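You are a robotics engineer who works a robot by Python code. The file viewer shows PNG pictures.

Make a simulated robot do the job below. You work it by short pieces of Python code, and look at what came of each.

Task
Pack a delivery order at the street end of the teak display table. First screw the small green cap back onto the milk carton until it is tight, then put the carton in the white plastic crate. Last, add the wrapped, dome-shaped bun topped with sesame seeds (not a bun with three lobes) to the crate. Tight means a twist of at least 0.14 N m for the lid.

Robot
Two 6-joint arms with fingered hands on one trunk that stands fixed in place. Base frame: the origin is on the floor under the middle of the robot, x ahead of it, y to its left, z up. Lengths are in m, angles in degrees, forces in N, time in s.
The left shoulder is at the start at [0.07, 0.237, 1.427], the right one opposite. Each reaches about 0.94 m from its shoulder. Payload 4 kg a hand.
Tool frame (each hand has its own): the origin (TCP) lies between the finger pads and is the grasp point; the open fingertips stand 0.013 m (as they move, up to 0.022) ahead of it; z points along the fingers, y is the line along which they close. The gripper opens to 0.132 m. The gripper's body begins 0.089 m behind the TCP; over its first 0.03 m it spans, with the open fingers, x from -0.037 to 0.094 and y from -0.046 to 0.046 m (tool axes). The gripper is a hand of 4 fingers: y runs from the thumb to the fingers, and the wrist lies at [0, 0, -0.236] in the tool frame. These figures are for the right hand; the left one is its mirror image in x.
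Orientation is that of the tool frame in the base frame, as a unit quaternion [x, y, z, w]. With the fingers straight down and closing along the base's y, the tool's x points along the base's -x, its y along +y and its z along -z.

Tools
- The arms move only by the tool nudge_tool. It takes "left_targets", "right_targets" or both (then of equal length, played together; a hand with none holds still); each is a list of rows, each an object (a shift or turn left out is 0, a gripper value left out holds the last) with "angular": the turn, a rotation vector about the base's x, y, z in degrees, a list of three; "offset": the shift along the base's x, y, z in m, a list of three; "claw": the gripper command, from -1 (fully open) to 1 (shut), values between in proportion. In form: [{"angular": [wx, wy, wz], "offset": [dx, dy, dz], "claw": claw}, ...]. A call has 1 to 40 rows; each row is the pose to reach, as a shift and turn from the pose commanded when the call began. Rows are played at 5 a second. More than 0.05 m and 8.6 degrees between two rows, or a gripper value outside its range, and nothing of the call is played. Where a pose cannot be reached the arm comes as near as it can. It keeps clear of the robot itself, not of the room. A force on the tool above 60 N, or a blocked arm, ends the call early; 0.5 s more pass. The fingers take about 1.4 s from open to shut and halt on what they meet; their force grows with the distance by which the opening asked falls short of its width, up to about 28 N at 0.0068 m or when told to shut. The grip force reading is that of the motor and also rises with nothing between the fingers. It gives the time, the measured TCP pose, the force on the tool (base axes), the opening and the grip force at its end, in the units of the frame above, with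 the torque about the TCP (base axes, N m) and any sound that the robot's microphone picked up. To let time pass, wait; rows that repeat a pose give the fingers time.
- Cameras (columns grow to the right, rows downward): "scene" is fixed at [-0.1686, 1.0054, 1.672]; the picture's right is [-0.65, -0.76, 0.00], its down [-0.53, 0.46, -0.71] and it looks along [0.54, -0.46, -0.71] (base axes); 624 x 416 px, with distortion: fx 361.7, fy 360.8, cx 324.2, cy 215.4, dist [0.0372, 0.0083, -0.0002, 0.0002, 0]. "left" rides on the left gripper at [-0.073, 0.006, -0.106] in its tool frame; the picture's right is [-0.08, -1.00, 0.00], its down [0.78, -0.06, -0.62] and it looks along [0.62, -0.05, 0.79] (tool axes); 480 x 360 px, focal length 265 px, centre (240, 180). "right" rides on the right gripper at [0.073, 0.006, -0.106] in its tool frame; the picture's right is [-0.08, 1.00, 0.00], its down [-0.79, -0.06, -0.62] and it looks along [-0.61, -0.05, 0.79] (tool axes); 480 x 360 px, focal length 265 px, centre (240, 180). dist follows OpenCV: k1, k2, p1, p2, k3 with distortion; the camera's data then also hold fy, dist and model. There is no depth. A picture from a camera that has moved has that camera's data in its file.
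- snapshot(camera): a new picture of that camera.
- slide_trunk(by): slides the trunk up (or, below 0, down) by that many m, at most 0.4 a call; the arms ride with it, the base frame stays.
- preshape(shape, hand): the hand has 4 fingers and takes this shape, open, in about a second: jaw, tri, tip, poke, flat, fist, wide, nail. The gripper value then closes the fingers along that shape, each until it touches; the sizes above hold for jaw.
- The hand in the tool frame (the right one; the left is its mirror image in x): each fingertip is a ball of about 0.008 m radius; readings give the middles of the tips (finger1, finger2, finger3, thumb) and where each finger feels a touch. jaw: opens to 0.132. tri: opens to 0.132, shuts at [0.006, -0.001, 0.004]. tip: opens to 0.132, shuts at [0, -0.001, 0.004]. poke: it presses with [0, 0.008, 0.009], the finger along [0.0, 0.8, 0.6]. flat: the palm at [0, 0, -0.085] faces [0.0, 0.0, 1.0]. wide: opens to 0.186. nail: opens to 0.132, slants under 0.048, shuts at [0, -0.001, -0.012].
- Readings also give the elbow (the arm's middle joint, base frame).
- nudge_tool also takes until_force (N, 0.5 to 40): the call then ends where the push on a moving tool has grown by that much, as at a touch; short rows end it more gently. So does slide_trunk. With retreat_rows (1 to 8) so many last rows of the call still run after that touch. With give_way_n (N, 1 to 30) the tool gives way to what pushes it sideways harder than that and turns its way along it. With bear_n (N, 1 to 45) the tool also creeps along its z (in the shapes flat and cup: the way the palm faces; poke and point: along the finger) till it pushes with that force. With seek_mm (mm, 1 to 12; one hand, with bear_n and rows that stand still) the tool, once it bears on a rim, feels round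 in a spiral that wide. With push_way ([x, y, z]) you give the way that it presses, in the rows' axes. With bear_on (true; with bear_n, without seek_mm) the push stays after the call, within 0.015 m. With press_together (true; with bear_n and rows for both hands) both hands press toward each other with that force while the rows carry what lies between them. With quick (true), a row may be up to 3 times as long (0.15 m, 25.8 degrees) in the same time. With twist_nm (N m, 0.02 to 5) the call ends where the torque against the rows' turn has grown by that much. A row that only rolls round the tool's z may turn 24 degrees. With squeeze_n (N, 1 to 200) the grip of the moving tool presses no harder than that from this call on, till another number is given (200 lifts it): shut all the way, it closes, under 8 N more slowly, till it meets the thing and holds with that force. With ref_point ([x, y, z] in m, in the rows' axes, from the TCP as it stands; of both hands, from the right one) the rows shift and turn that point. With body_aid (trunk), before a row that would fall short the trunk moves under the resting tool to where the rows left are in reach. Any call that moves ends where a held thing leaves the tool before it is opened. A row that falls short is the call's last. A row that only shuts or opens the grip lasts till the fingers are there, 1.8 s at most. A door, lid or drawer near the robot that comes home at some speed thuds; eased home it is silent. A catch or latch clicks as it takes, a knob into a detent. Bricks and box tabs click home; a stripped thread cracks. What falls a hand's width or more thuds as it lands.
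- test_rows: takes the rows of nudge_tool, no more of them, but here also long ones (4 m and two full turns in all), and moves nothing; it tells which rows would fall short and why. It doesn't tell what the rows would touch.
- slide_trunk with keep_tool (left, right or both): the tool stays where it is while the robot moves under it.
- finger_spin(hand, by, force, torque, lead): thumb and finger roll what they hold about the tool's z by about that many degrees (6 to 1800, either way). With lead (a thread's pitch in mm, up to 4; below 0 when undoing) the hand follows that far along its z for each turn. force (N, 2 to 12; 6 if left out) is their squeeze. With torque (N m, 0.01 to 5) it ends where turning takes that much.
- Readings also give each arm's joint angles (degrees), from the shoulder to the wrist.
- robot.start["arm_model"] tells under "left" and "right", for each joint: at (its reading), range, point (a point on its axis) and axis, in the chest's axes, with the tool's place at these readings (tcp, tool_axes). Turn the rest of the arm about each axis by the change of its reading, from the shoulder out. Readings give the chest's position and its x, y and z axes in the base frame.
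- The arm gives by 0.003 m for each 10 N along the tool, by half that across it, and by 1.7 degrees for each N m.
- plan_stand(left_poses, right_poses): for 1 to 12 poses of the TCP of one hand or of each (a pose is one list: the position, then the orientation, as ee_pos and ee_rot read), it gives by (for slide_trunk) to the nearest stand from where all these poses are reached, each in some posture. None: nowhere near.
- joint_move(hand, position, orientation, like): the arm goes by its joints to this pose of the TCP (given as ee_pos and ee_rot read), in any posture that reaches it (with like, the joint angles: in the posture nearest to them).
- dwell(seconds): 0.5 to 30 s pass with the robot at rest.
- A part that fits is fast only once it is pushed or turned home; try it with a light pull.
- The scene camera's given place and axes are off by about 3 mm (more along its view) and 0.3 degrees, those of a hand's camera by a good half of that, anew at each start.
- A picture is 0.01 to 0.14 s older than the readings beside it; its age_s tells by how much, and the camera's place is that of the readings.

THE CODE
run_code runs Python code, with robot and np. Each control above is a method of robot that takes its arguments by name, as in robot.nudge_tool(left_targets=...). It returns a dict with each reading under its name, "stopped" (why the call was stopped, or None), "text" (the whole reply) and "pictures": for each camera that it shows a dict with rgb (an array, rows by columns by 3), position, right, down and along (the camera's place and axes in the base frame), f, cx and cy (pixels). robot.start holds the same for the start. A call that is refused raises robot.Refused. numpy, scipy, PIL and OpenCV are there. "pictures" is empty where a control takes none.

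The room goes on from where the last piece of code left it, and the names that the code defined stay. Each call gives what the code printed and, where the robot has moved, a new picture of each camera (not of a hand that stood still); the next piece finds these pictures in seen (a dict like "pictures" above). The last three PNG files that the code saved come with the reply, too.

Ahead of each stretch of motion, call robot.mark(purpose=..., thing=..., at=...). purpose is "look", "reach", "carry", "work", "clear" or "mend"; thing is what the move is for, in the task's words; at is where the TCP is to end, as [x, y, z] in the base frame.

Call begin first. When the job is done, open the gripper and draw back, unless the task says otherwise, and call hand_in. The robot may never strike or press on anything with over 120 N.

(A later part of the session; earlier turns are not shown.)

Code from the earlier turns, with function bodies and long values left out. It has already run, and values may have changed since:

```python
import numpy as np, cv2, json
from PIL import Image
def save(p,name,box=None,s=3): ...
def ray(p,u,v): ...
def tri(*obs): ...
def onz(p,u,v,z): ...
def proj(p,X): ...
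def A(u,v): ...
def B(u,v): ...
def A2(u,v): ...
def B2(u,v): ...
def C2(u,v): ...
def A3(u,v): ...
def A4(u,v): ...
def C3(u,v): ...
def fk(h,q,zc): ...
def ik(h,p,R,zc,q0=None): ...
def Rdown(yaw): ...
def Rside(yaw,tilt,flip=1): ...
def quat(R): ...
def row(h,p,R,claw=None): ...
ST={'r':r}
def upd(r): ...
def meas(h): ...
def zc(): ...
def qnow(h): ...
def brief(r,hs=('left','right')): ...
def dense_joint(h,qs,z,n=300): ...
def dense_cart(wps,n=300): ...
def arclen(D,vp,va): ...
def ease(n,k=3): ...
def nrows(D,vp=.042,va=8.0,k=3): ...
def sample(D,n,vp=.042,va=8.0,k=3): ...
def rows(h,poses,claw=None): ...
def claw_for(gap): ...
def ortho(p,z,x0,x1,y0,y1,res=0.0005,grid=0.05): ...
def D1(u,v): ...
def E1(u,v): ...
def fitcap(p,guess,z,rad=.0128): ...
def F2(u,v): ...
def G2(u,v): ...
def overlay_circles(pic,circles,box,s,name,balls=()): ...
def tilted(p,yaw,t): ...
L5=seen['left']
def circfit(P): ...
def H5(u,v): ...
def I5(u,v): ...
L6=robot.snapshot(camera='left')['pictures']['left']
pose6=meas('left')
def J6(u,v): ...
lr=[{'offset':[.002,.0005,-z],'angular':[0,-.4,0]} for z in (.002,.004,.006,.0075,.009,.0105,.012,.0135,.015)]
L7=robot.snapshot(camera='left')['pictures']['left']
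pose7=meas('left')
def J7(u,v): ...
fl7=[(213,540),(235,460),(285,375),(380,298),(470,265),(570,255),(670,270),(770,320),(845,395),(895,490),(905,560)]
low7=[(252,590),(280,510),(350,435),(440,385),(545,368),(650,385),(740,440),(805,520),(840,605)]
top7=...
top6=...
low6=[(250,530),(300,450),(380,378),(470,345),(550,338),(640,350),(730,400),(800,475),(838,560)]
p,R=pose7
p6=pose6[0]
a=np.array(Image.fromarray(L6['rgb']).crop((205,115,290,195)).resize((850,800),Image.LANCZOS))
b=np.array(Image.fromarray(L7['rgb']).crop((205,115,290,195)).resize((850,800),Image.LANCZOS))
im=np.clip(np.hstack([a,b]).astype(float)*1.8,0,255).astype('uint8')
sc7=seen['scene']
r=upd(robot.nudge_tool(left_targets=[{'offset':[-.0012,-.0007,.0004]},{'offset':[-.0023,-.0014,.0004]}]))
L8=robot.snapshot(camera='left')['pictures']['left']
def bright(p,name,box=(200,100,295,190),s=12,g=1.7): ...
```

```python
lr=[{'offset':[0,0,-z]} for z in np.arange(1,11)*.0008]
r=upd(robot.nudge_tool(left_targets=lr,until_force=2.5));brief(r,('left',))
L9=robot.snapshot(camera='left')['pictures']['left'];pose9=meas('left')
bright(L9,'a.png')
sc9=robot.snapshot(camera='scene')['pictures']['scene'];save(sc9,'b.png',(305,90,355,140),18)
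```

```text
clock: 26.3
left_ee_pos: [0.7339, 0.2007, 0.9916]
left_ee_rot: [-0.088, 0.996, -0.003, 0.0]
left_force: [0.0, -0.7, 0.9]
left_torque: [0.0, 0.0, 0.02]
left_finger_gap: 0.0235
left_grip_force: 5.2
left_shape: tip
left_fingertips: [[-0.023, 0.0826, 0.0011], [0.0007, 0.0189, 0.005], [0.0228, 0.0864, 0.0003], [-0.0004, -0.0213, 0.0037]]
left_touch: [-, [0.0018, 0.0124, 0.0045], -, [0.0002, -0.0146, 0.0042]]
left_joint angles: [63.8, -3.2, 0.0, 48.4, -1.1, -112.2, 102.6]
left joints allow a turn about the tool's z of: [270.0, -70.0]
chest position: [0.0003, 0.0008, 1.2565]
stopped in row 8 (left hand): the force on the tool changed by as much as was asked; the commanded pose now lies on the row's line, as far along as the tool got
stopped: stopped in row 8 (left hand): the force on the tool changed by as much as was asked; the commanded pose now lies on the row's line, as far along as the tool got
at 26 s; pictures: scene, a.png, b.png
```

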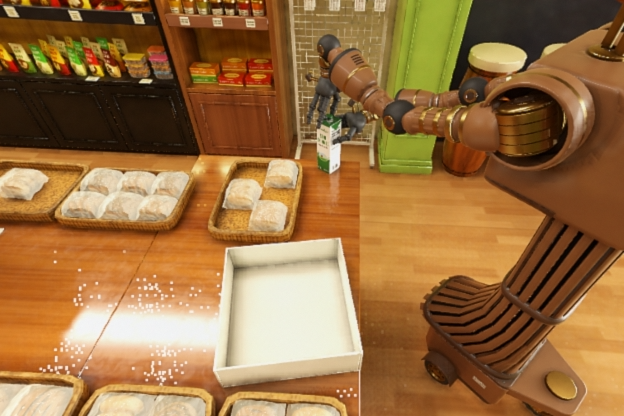

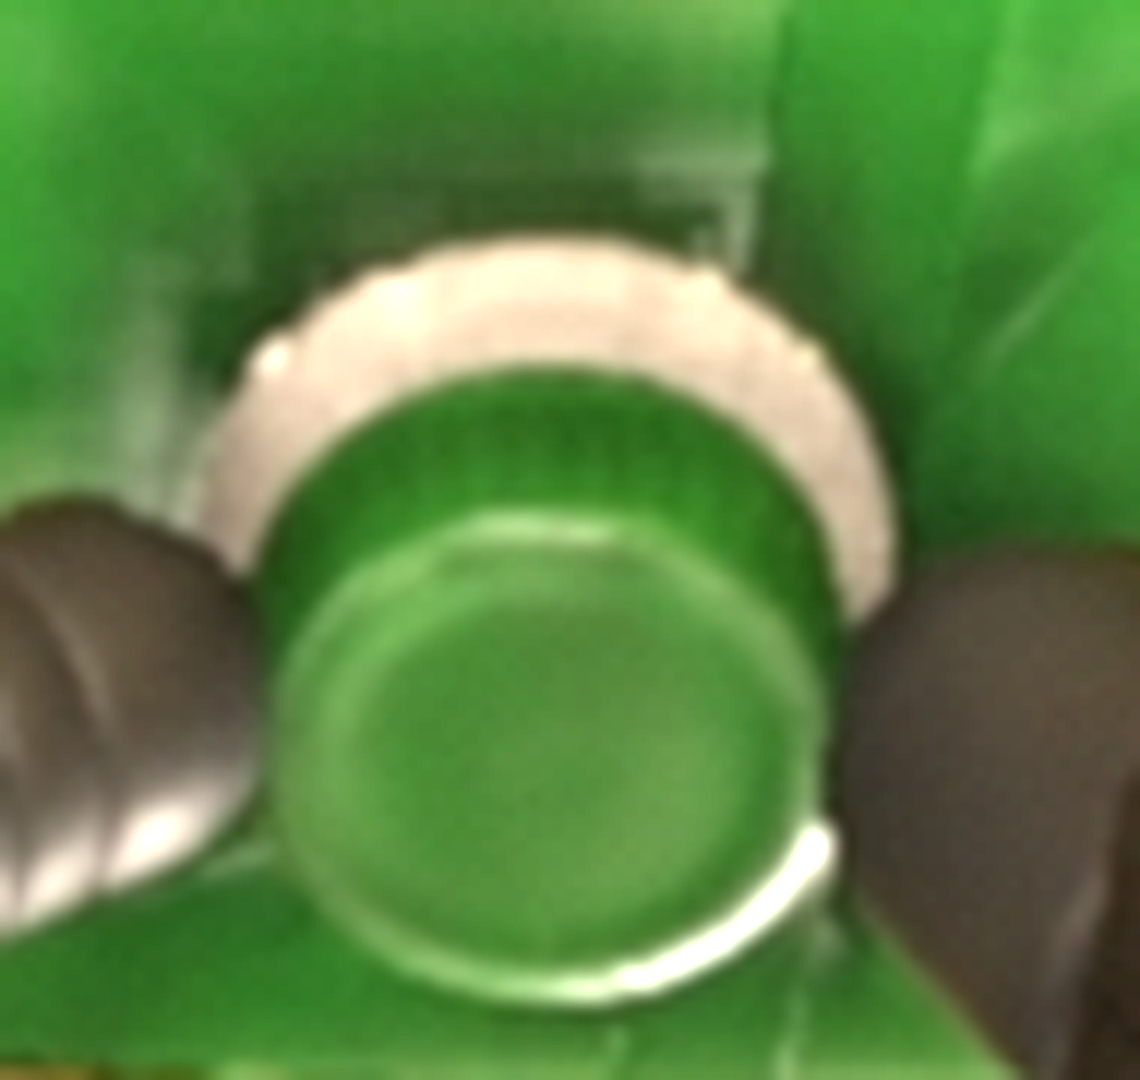

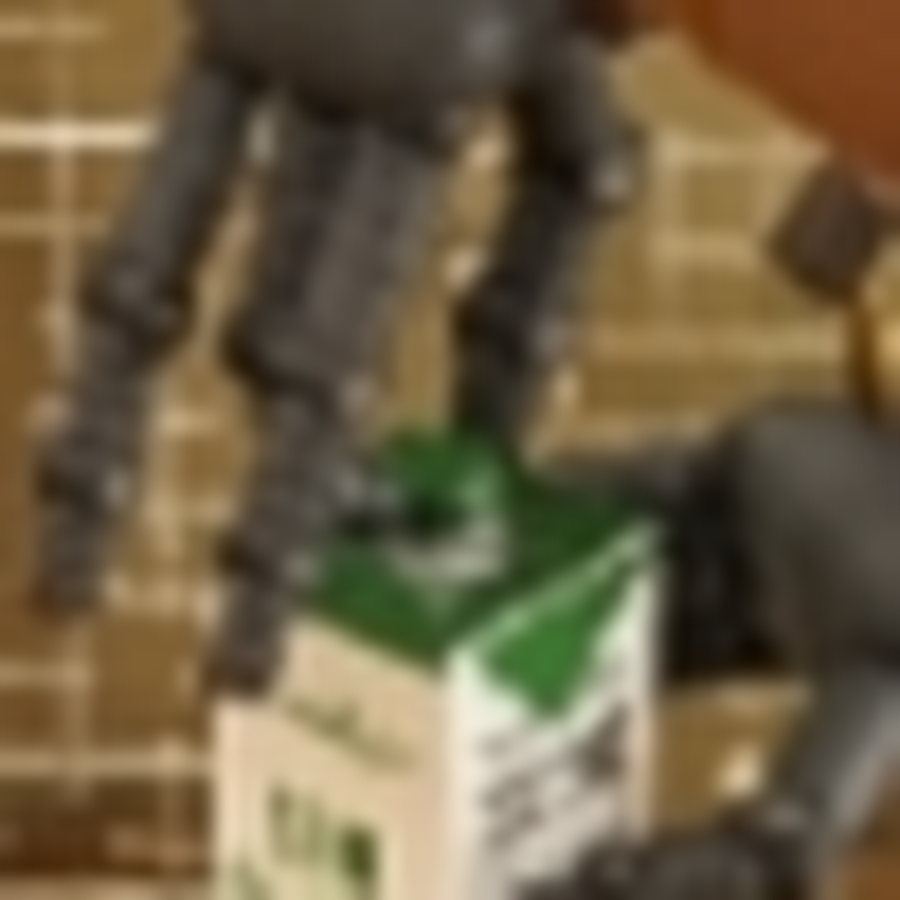

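```python
robot.mark(purpose='work',thing='small green cap (screw it onto the milk carton)',at=[0.7339,0.2007,0.989])
r=upd(robot.finger_spin(hand='left',by=400,force=8,torque=0.18,lead=2.0));brief(r)
L10=robot.snapshot(camera='left')['pictures']['left'];pose10=meas('left')
bright(L10,'a.png')
sc10=robot.snapshot(camera='scene')['pictures']['scene'];save(sc10,'b.png',(305,90,355,140),18)
```

```text
clock: 80.8
left_ee_pos: [0.7482, 0.1868, 0.9868]
left_ee_rot: [0.926, -0.378, 0.001, 0.004]
left_force: [-1.4, -2.5, 1.0]
left_mean force: [2.95, -4.06, 0.28]
left_torque: [-0.01, 0.05, 0.05]
left_finger_gap: 0.0001
left_grip_force: 0.1
left_shape: tip
left_fingertips: [[-0.0233, 0.102, -0.0119], [0.0002, 0.0108, 0.0062], [0.0232, 0.1024, -0.0121], [-0.0005, -0.0058, 0.0026]]
left_touch: [-, [-0.0063, 0.0111, 0.0083], -, -]
left_joint angles: [67.8, -4.2, 0.0, 39.5, -1.0, -107.2, -130.9]
right_ee_pos: [0.7254, 0.1807, 0.9064]
right_ee_rot: [0.641, 0.487, 0.44, -0.398]
right_force: [-0.4, 1.5, -1.6]
right_mean force: [-2.89, 3.9, -0.32]
right_torque: [-0.1, -0.14, 0.03]
right_finger_gap: 0.064
right_grip_force: 17.7
right_shape: jaw
right_fingertips: [[0.0234, 0.0371, 0.0051], [0.0007, 0.0394, 0.0045], [-0.0223, 0.0406, 0.0056], [0.0001, -0.0425, 0.0033]]
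right_touch: [[0.0216, 0.0312, 0.0043], [-0.0013, 0.0348, 0.0041], [-0.0232, 0.0359, 0.0086], [0.0014, -0.036, 0.0048]]
right_joint angles: [61.8, -16.1, 0.0, 6.9, 73.6, -58.7, -8.7]
chest position: [0.0005, 0.0005, 1.2567]
fingers rolled: 383.0
strokes: 6
stopped: the grip shut on nothing
stopped: the grip shut on nothing
at 81 s; pictures: scene, right, left, a.png, b.png
```

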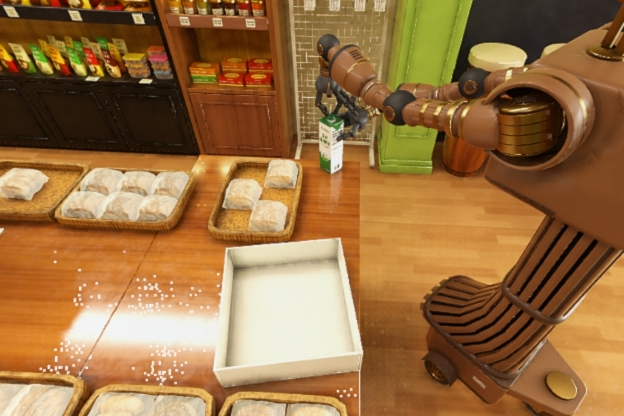

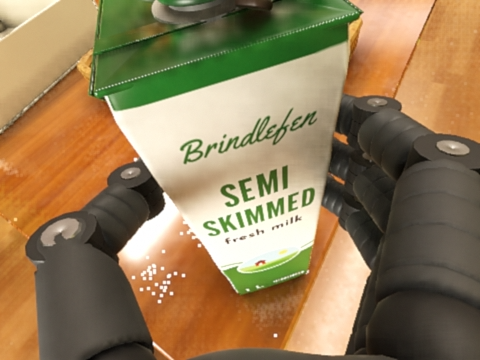

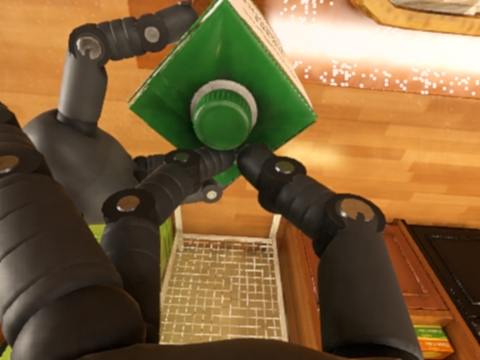

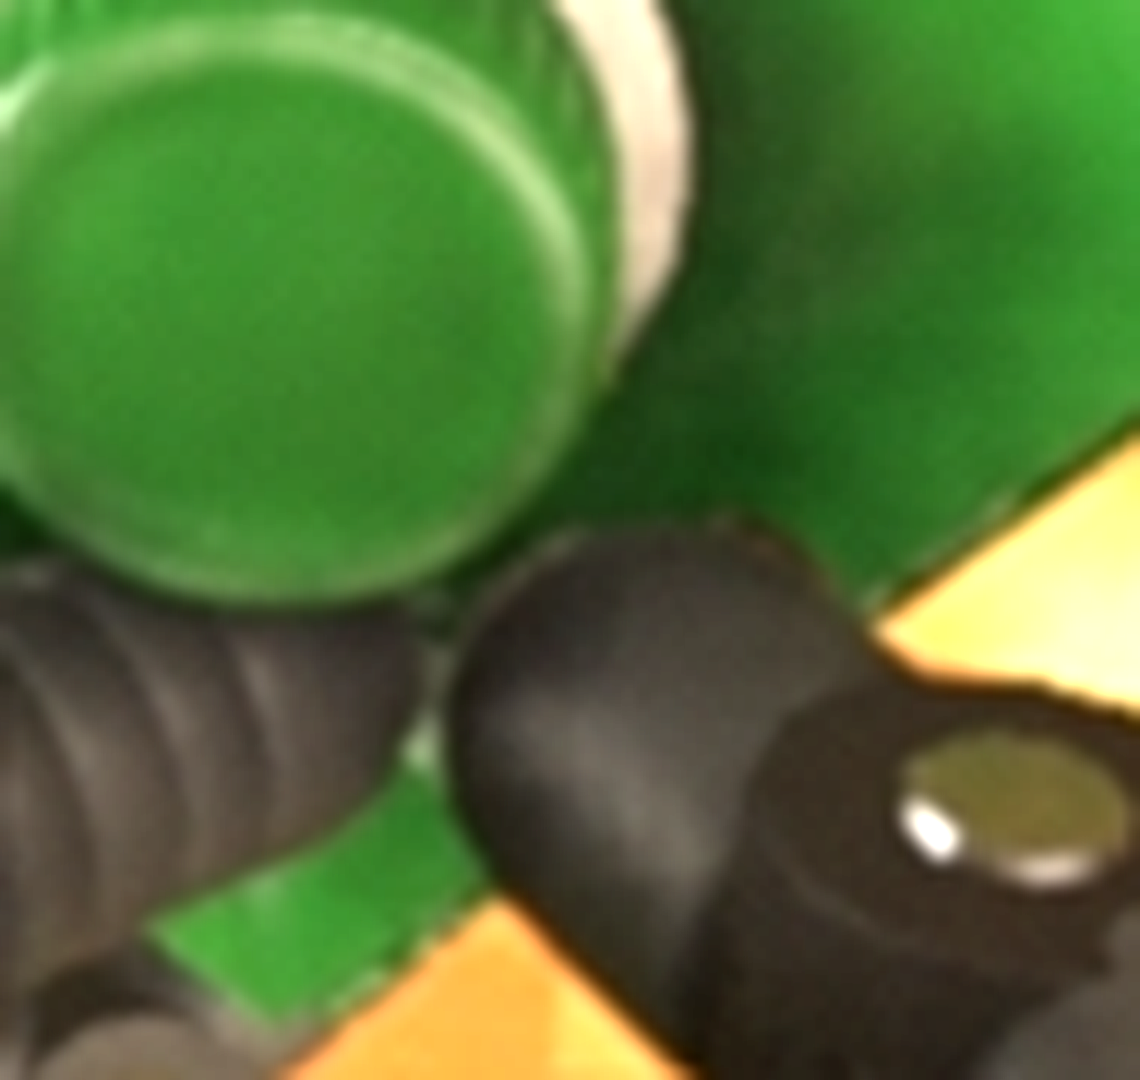

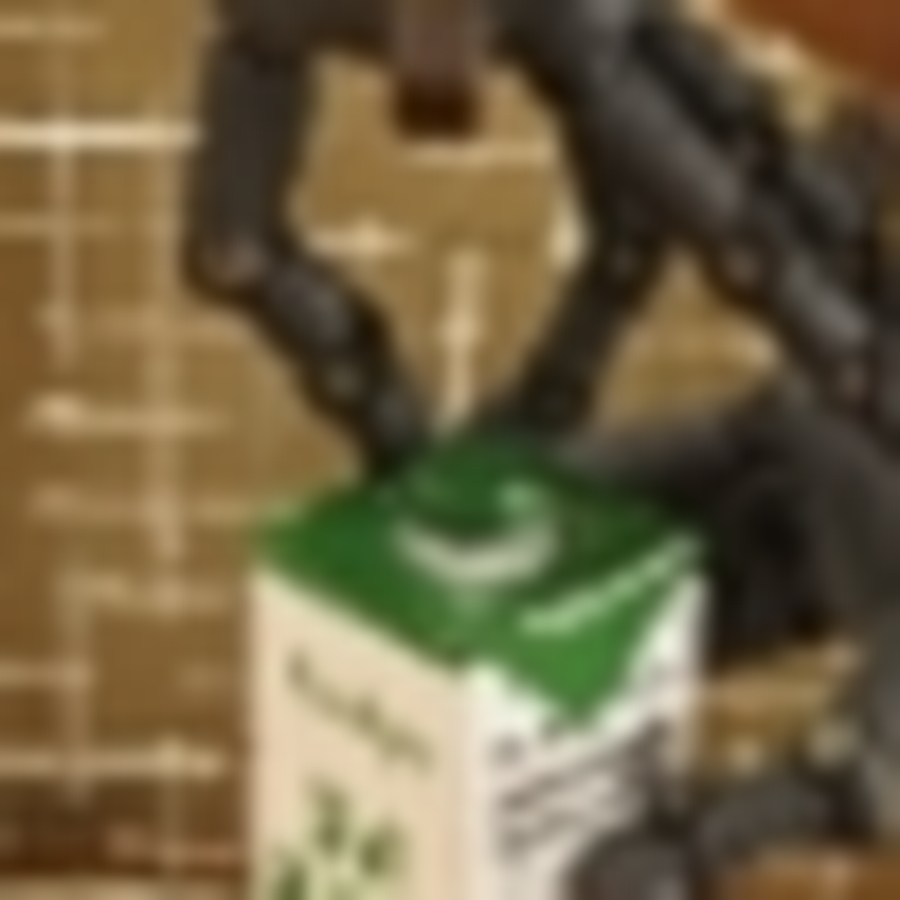

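```python
print(r['text'])
R10=seen['right'];L10=seen['left']
for h in ('left','right'):
    p,R=meas(h);print(h,p,'z',R[:,2],'y',R[:,1],'x',R[:,0])
bright(L10,'a.png',(120,0,330,200),6,1.3)
bright(R10,'b.png',(80,0,380,310),4,1.2)
save(seen['scene'],'c.png',(295,70,395,185),10)
```

```text
clock: 80.8
left_ee_pos: [0.7482, 0.1868, 0.9868]
left_ee_rot: [0.926, -0.378, 0.001, 0.004]
left_force: [-1.4, -2.5, 1.0]
left_mean force: [2.95, -4.06, 0.28]
left_torque: [-0.01, 0.05, 0.05]
left_finger_gap: 0.0001
left_grip_force: 0.1
left_shape: tip
left_fingertips: [[-0.0233, 0.102, -0.0119], [0.0002, 0.0108, 0.0062], [0.0232, 0.1024, -0.0121], [-0.0005, -0.0058, 0.0026]]
left_touch: [-, [-0.0063, 0.0111, 0.0083], -, -]
left_joint angles: [67.8, -4.2, 0.0, 39.5, -1.0, -107.2, -130.9]
left_elbow: [0.4114, 0.212, 1.1518]
right_ee_pos: [0.7254, 0.1807, 0.9064]
right_ee_rot: [0.641, 0.487, 0.44, -0.398]
right_force: [-0.4, 1.5, -1.6]
right_mean force: [-2.89, 3.9, -0.32]
right_torque: [-0.1, -0.14, 0.03]
right_finger_gap: 0.064
right_grip_force: 17.7
right_shape: jaw
right_fingertips: [[0.0234, 0.0371, 0.0051], [0.0007, 0.0394, 0.0045], [-0.0223, 0.0406, 0.0056], [0.0001, -0.0425, 0.0033]]
right_touch: [[0.0216, 0.0312, 0.0043], [-0.0013, 0.0348, 0.0041], [-0.0232, 0.0359, 0.0086], [0.0014, -0.036, 0.0048]]
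right_joint angles: [61.8, -16.1, 0.0, 6.9, 73.6, -58.7, -8.7]
right_elbow: [0.3899, -0.1388, 1.124]
trunk travel left (down, up): [-0.74, 0.2]
chest position: [0.0005, 0.0005, 1.2567]
chest axes: [[1.0, 0.0, -0.0003], [0.0, 1.0, 0.0002], [0.0003, -0.0002, 1.0]]
fingers rolled: 383.0
strokes: 6
stopped: the grip shut on nothing
left [0.7482 0.1868 0.9868] z [-0.0012 -0.0082 -1.    ] y [-0.6998 -0.7143  0.0066] x [ 0.7143 -0.6998  0.0049]
right [0.7254 0.1807 0.9064] z [ 0.1764  0.9387 -0.296 ] y [ 0.9745 -0.2089 -0.0817] x [0.1385 0.2741 0.9517]
at 81 s; pictures: a.png, b.png, c.png
```

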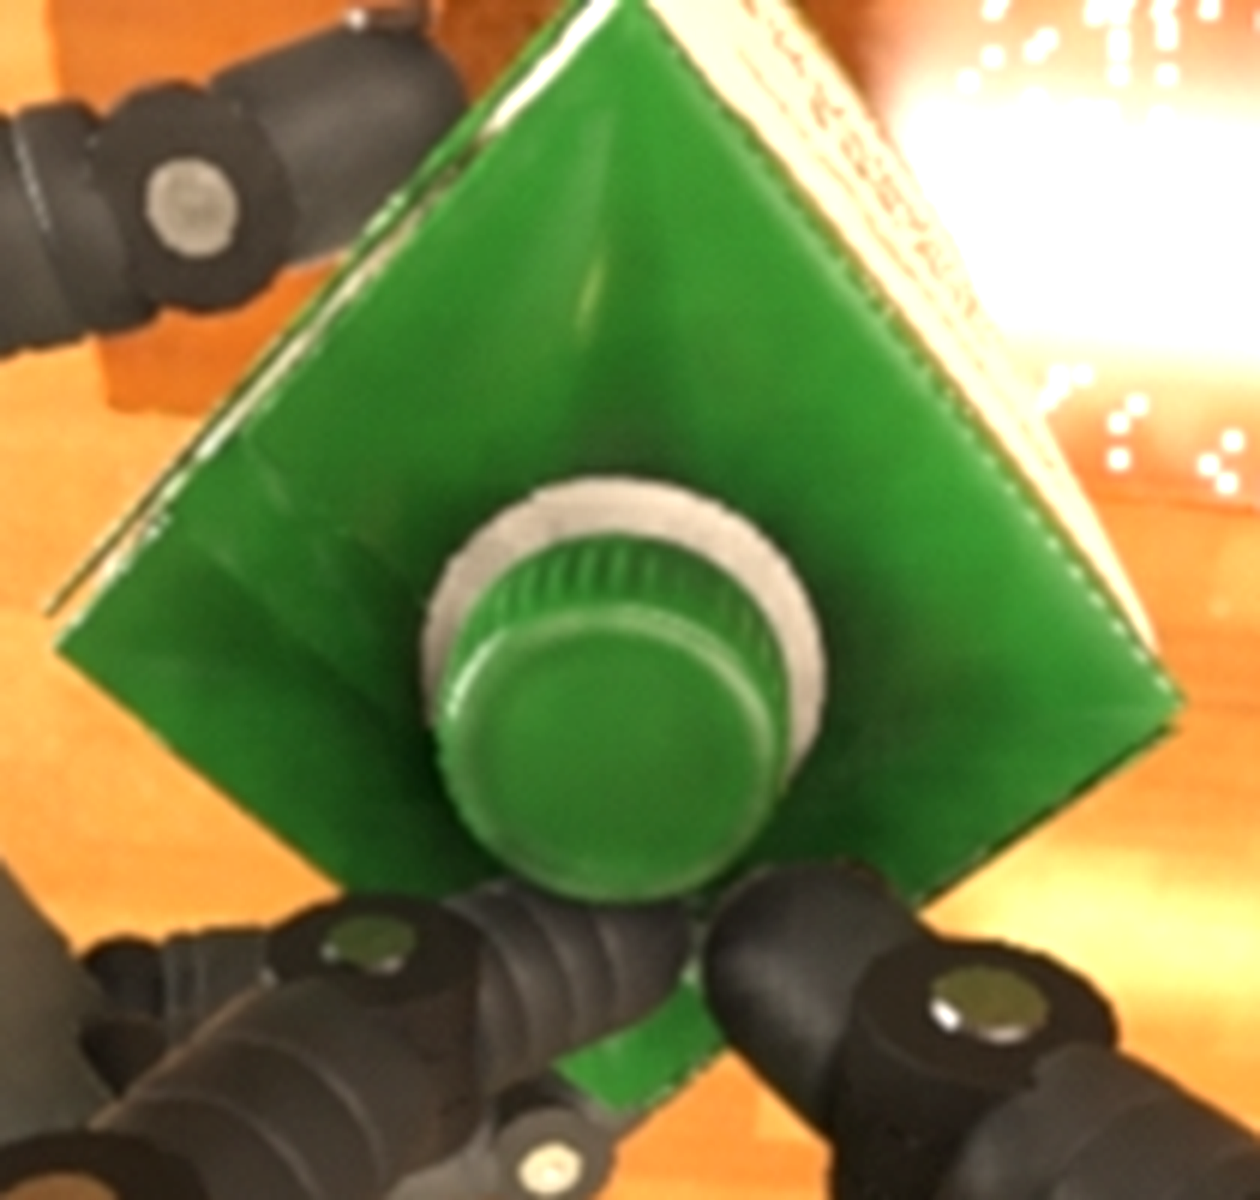

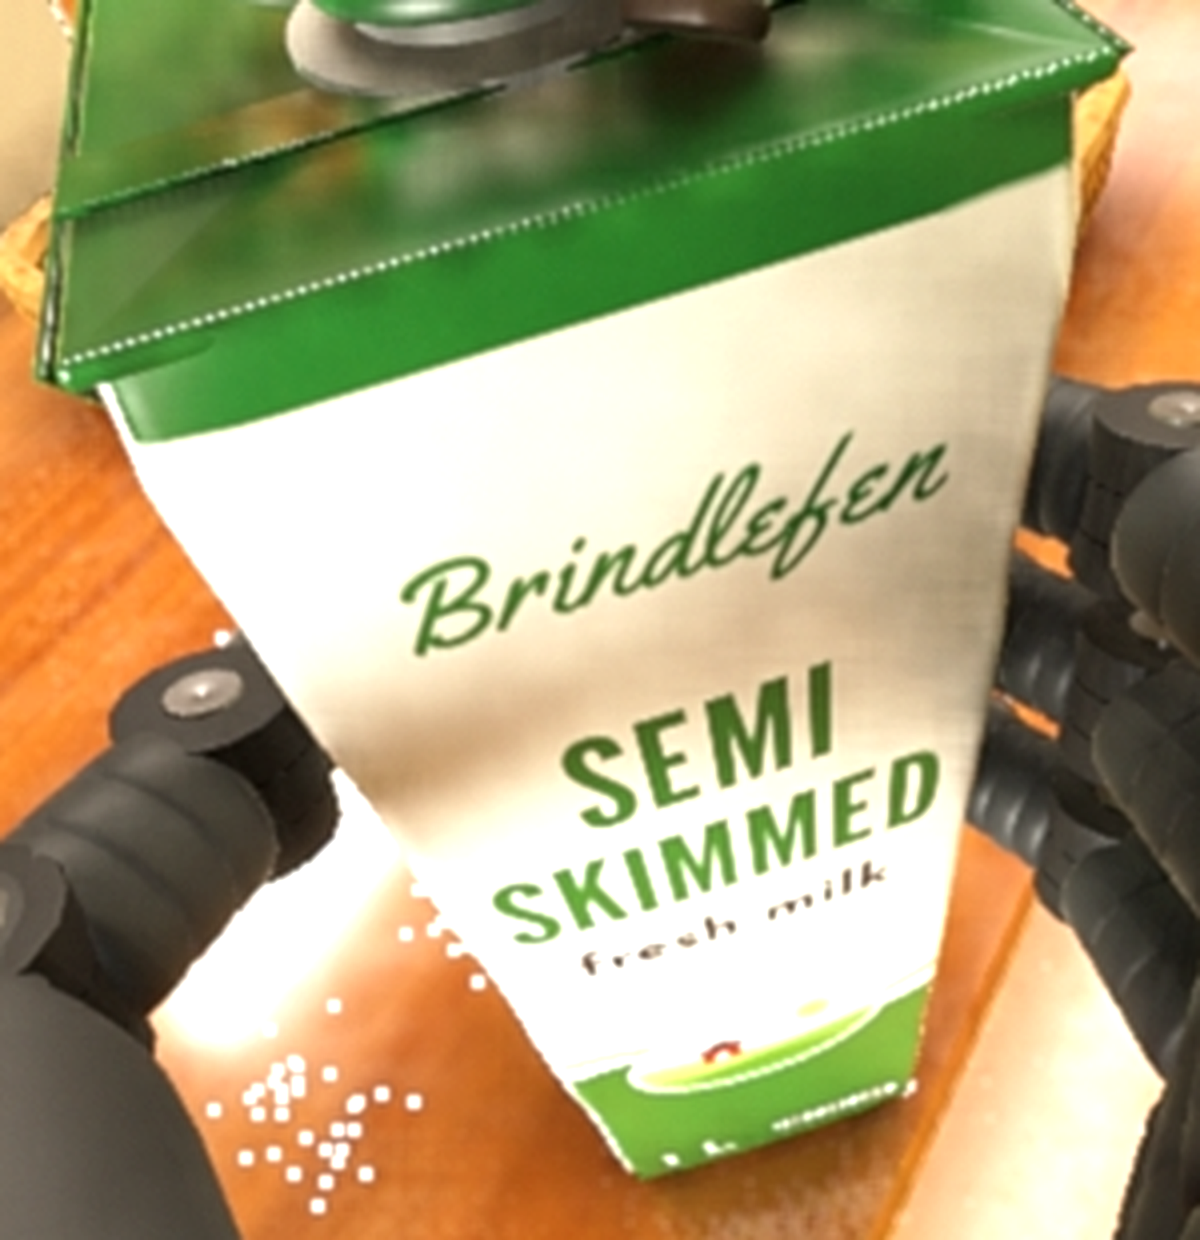

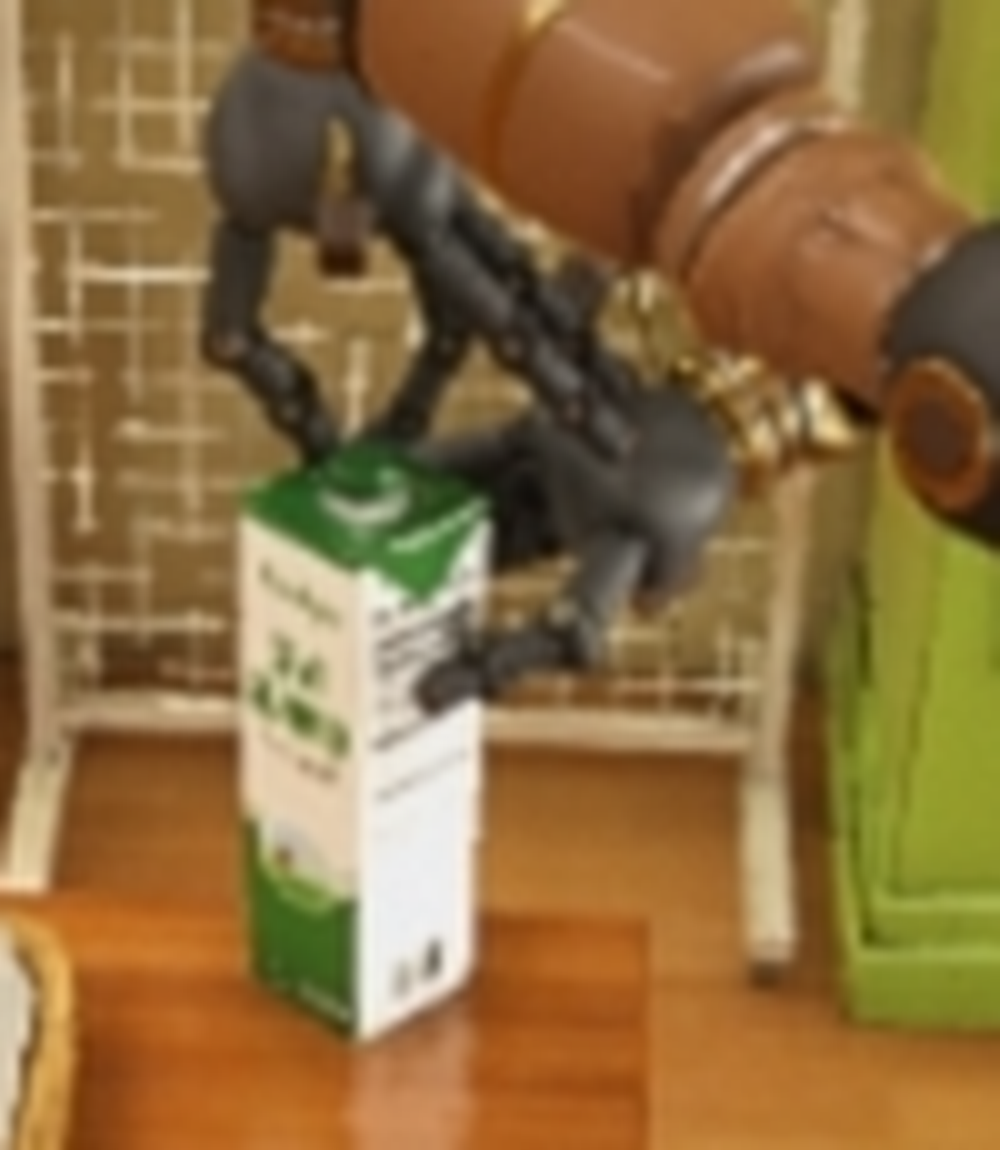

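```python
print(robot.test_rows(left_targets=[{'offset':[0,0,0]}],right_targets=[{'offset':[0,0,0]}])['text'])
for h in ('left','right'):
    p,R=meas(h);print(h,[(p+R@np.array(t)).round(3).tolist() for t in ST['r'][h+'_fingertips']])
def K10(u,v): return (L10,120+u/6-.5,v/6-.5)
fl10=[(422,680),(432,600),(480,530),(550,487),(620,476),(700,492),(770,540),(815,610),(826,680),(812,745)]
low10=[(440,690),(465,615),(520,560),(615,532),(700,552),(760,605),(790,690)]
top10=[(445,750),(470,670),(530,620),(615,602),(700,622),(760,680),(780,750),(750,835),(690,885),(612,902),(530,882),(470,825)]
for z in (.971,.973,.975): print('flange',z,circfit([onz(*K10(*q),z) for q in fl10]))
for z in (.973,.975,.977): print('cap low',z,circfit([onz(*K10(*q),z) for q in low10]),'top',circfit([onz(*K10(*q),z+.0112) for q in top10]))
cs=[onz(*K10(*q),.972) for q in [(55,650),(632,-8),(1187,705),(620,1118)]]
print(cs,np.mean(cs,0));
for a,b in zip(cs,cs[1:]+cs[:1]): print(np.linalg.norm(b-a),np.degrees(np.arctan2(*(b-a)[[1,0]])))
def M10(u,v): return (R10,80+u/4-.5,v/4-.5)
print('bottom',onz(*M10(640,1180),.75),onz(*M10(912,1098),.75),'top',onz(*M10(62,385),.972),onz(*M10(1130,50),.972))
print(tri(M10(62,385),K10(55,650)))
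s10=seen['scene']
print([onz(s10,295+u/10-.5,70+v/10-.5,.75) for u,v in [(360,1042),(252,985),(475,985)]])
```

```text
every row is in reach
left fingertips at the last pose, as now bent (base frame): [[0.66, 0.133, 0.999], [0.74, 0.181, 0.98], [0.693, 0.1, 0.999], [0.752, 0.193, 0.983]]
right fingertips at the last pose, as now bent (base frame): [[0.765, 0.183, 0.924], [0.765, 0.176, 0.902], [0.763, 0.17, 0.88], [0.685, 0.192, 0.909]]
left [[0.66, 0.13, 0.999], [0.741, 0.179, 0.981], [0.693, 0.098, 1.0], [0.752, 0.191, 0.984]]
right [[0.766, 0.184, 0.924], [0.765, 0.177, 0.903], [0.763, 0.171, 0.88], [0.685, 0.193, 0.909]]
flange 0.971 (array([0.7285, 0.1942]), 0.01651, 6e-05)
flange 0.973 (array([0.7279, 0.1949]), 0.01624, 6e-05)
flange 0.975 (array([0.7273, 0.1956]), 0.01597, 6e-05)
cap low 0.973 (array([0.7291, 0.193 ]), 0.01418, 0.00018) top (array([0.7286, 0.1938]), 0.01253, 0.00021)
cap low 0.975 (array([0.7285, 0.1937]), 0.01395, 0.00018) top (array([0.7279, 0.1946]), 0.0123, 0.0002)
cap low 0.977 (array([0.7278, 0.1945]), 0.01371, 0.00018) top (array([0.7272, 0.1954]), 0.01207, 0.0002)
[array([0.6968, 0.1611, 0.972 ]), array([0.6941, 0.226 , 0.972 ]), array([0.7591, 0.2285, 0.972 ]), array([0.7621, 0.1632, 0.972 ])] [0.728  0.1947 0.972 ]
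0.06487779756329003 92.40024158466389
0.06501166014389827 2.236711263359608
0.06540966782284514 -87.388690143945
0.0652562921945212 -178.2292866984788
bottom [0.6944 0.1565 0.75  ] [0.7597 0.157  0.75  ] top [0.6947 0.1568 0.972 ] [0.7623 0.1604 0.972 ]
(array([0.6953, 0.1595, 0.9705]), [0.0017021392253089719, 0.0017021392253089855])
[array([0.6984, 0.221 , 0.75  ]), array([0.7563, 0.2297, 0.75  ]), array([0.6955, 0.1596, 0.75  ])]
at 81 s; pictures: scene
```

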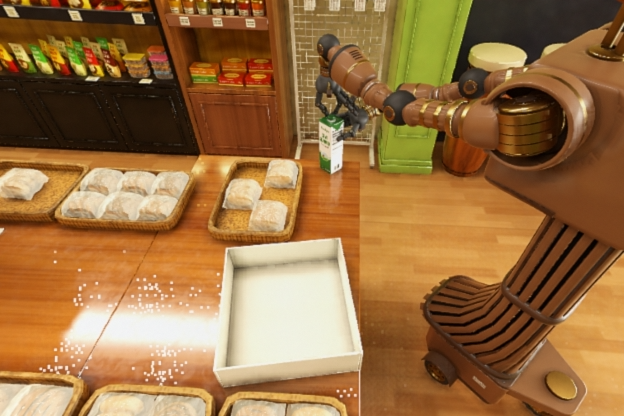

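```python
p,R=meas('left')
CP=np.array([.7280,.1947,.0])
cmdL=p+np.array([0,.002,-.0005])
tg=CP+.0015*R[:,1];tg[2]=.989
d=tg-cmdL;dy=(d@R[:,1])*R[:,1];dy[2]=0;dz=np.array([0,0,d[2]])
g=claw_for(.046)
lr=[{'offset':(.4*dy+dz+.001*R[:,0]).tolist(),'claw':claw_for(.02)},{'offset':(.8*dy+dz+.001*R[:,0]).tolist(),'claw':claw_for(.038)},{'offset':(dy+dz).tolist(),'claw':g}]
for f in (.25,.6,.88,1): lr.append({'offset':(dy+dz+f*(d-dy-dz)).tolist(),'claw':g})
t=robot.test_rows(left_targets=lr)['text'];print(d,t)
if 'every row is in reach' in t:
    robot.mark(purpose='mend',thing='small green cap (grip it anew to tighten it)',at=tg.round(4).tolist())
    r=upd(robot.nudge_tool(left_targets=lr));brief(r)
    L11=robot.snapshot(camera='left')['pictures']['left'];p,R=meas('left')
    c=p+R@np.array([0,-.0015,0])
    overlay_circles(L11,[([c[0],c[1],.9755],.0135,(255,0,0)),([c[0],c[1],.987],.012,(0,255,255))],(160,100,330,200),8,'a.png',[p+R@np.array(t) for t in ST['r']['left_fingertips']])
```

```text
[-0.0212  0.0048  0.0027] every row is in reach
left fingertips at the last pose, as now bent (base frame): [[0.639, 0.137, 1.001], [0.719, 0.186, 0.983], [0.672, 0.105, 1.002], [0.731, 0.198, 0.986]]
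clock: 82.6
left_ee_pos: [0.7283, 0.1945, 0.9885]
left_ee_rot: [0.925, -0.379, 0.0, 0.004]
left_force: [-0.1, -0.2, 0.6]
left_torque: [-0.02, 0.01, 0.0]
left_finger_gap: 0.0459
left_grip_force: 0.2
left_shape: tip
left_fingertips: [[-0.0233, 0.102, -0.0119], [0.0002, 0.0316, 0.0052], [0.0232, 0.1024, -0.0121], [0.0001, -0.0317, 0.0025]]
left_joint angles: [62.3, -3.8, 0.0, 50.9, -1.3, -113.1, -131.7]
right_ee_pos: [0.7257, 0.1806, 0.9063]
right_ee_rot: [0.641, 0.486, 0.44, -0.398]
right_force: [-1.5, -1.0, -1.6]
right_torque: [-0.08, -0.14, 0.05]
right_finger_gap: 0.064
right_grip_force: 18.1
right_shape: jaw
right_fingertips: [[0.0234, 0.0371, 0.0051], [0.0007, 0.0394, 0.0045], [-0.0223, 0.0406, 0.0056], [0.0001, -0.0425, 0.0033]]
right_touch: [[0.0218, 0.031, 0.0041], [-0.0008, 0.0341, 0.0034], [-0.023, 0.0363, 0.0082], [0.0007, -0.0357, 0.005]]
right_joint angles: [61.8, -16.1, 0.0, 7.1, 73.6, -58.8, -8.5]
left joints allow a turn about the tool's z of: [40.0, -300.0]
chest position: [0.0008, 0.0009, 1.2567]
stopped: None
at 83 s; pictures: scene, left, a.png
```

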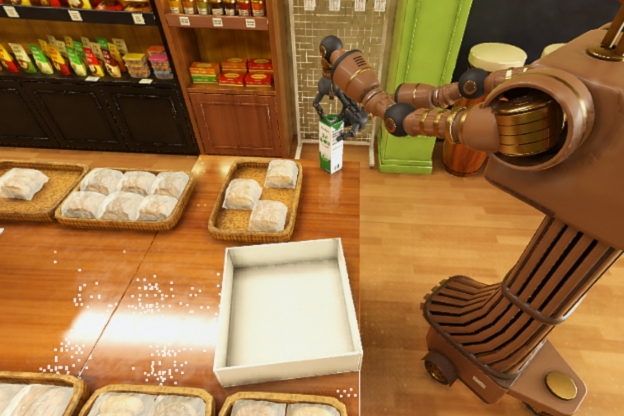

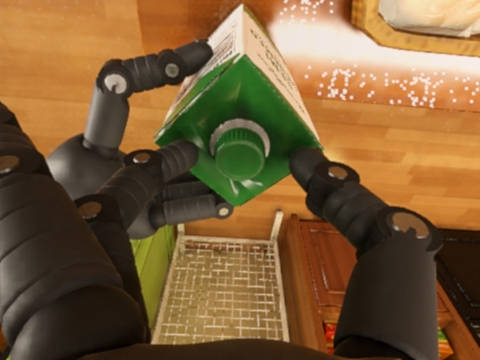

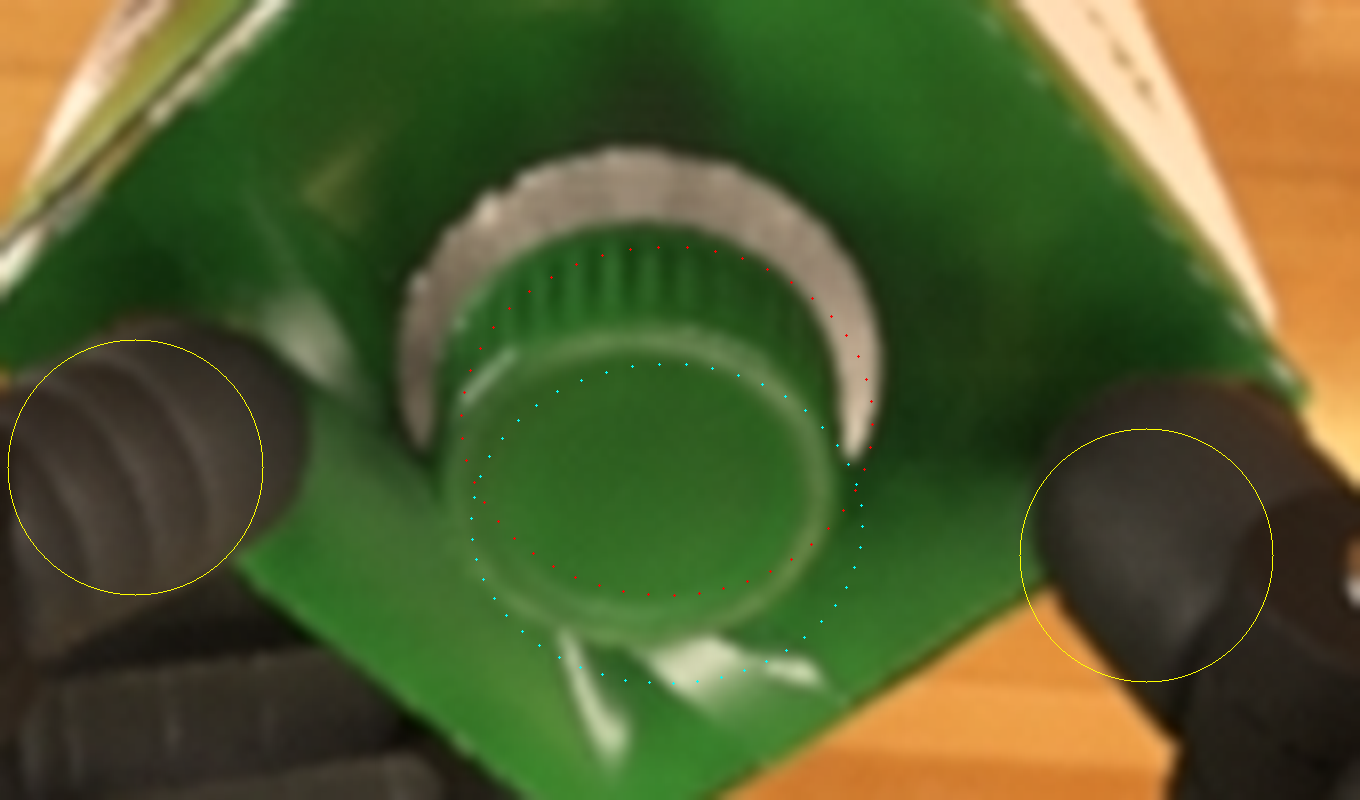

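```python
p,R=meas('left')
d=R@np.array([-.0005,.002,0]);d[2]=0
robot.mark(purpose='work',thing='small green cap (tighten it)',at=(p+d).round(4).tolist())
r=upd(robot.nudge_tool(left_targets=[{'offset':d.tolist(),'claw':claw_for(.034)},{'offset':d.tolist(),'claw':1.0},{'offset':d.tolist(),'claw':1.0},{'offset':d.tolist(),'claw':1.0}],squeeze_n=24));brief(r)
L12=robot.snapshot(camera='left')['pictures']['left'];bright(L12,'a.png')
```

```text
clock: 84.3
left_ee_pos: [0.7262, 0.1928, 0.9875]
left_ee_rot: [0.926, -0.378, 0.0, 0.004]
left_force: [0.1, -1.6, 0.0]
left_mean force: [0.23, -0.47, -0.08]
left_torque: [0.02, -0.04, 0.04]
left_finger_gap: 0.024
left_grip_force: 24.3
left_shape: tip
left_fingertips: [[-0.0231, 0.0927, -0.0041], [-0.0005, 0.0175, 0.0033], [0.0227, 0.0918, -0.0049], [0.0006, -0.02, 0.0033]]
left_touch: [-, [-0.0011, 0.0127, 0.0047], -, [0.0005, -0.0138, 0.0032]]
left_joint angles: [62.0, -4.1, 0.0, 51.5, -1.5, -113.4, -131.5]
right_ee_pos: [0.7257, 0.1807, 0.9063]
right_ee_rot: [0.641, 0.486, 0.44, -0.398]
right_force: [-0.8, -0.8, -1.1]
right_mean force: [-0.91, -0.42, -0.94]
right_torque: [-0.11, -0.14, 0.02]
right_finger_gap: 0.064
right_grip_force: 18.1
right_shape: jaw
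right_fingertips: [[0.0234, 0.0371, 0.0051], [0.0007, 0.0394, 0.0045], [-0.0223, 0.0406, 0.0056], [0.0001, -0.0425, 0.0033]]
right_touch: [[0.0216, 0.0314, 0.0035], [-0.0016, 0.0346, 0.0039], [-0.0235, 0.0363, 0.008], [0.0006, -0.0356, 0.0054]]
right_joint angles: [61.8, -16.1, 0.0, 7.1, 73.6, -58.8, -8.5]
left joints allow a turn about the tool's z of: [40.0, -300.0]
chest position: [0.0009, 0.0007, 1.2567]
stopped: None
at 84 s; pictures: scene, left, a.png
```

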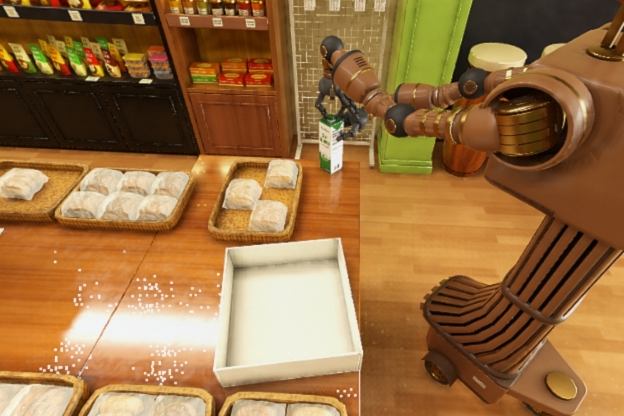

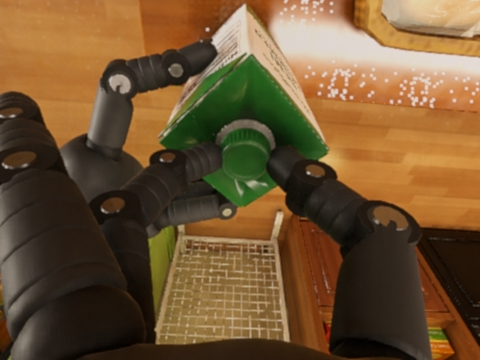

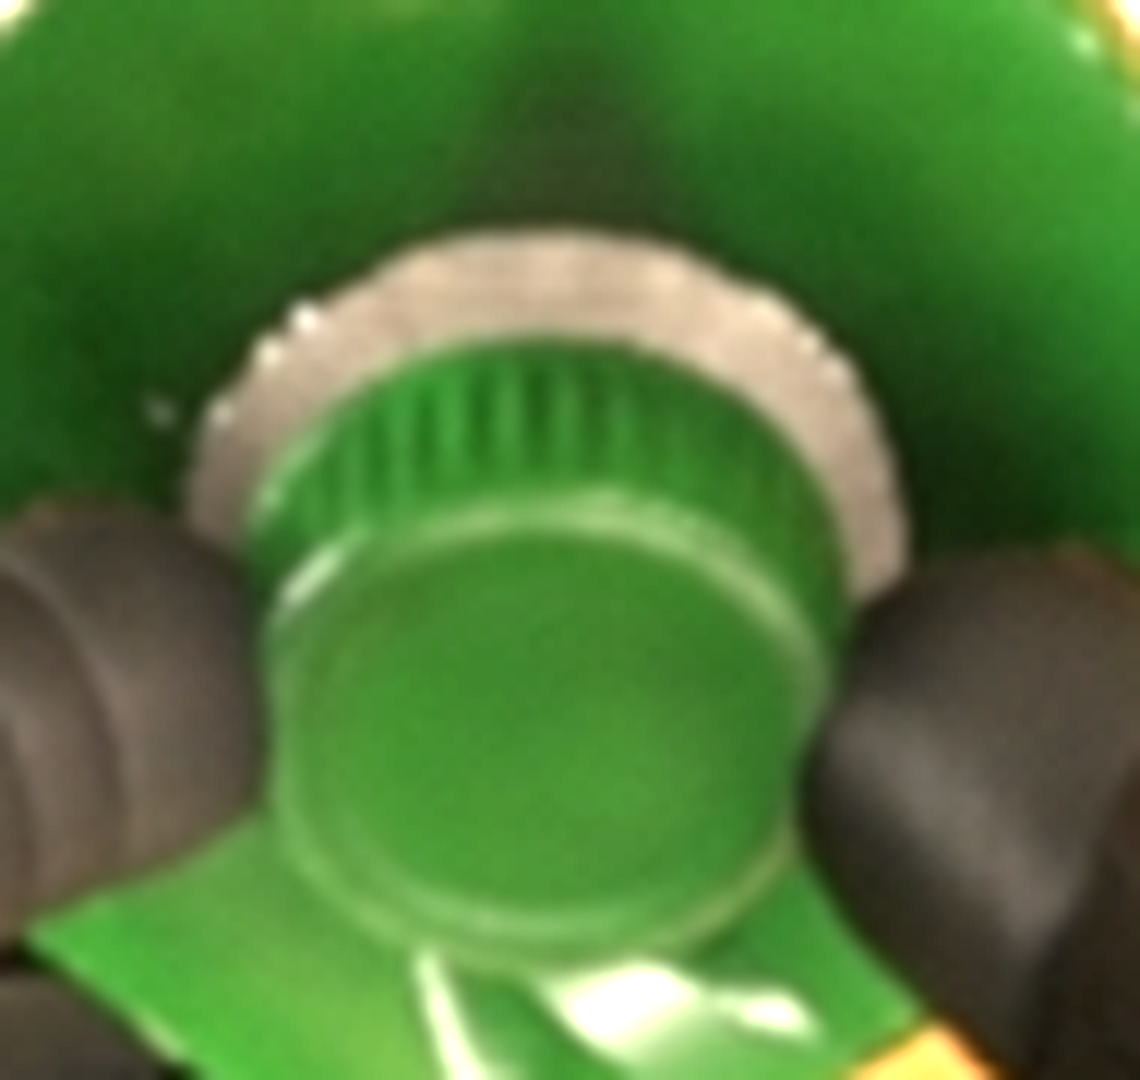

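```python
def crop(p,box,s,g=1.7):
    im=np.array(Image.fromarray(p['rgb']).crop(box).resize(((box[2]-box[0])*s,(box[3]-box[1])*s),Image.LANCZOS))
    return np.clip(im*g,0,255).astype('uint8')
bx=(210,112,282,192)
im=np.hstack([crop(q_,bx,7) for q_ in (L5,L9,L12)])
for y in range(0,560,35): im[y,::5]=255
Image.fromarray(im).save('a.png')
R12=robot.snapshot(camera='right')['pictures']['right']
Image.fromarray(crop(R12,(130,0,290,50),9,1.6)).save('b.png')
s12=robot.snapshot(camera='scene')['pictures']['scene'];save(s12,'c.png',(305,90,355,140),18)
```

```text
at 84 s; pictures: a.png, b.png, c.png
```

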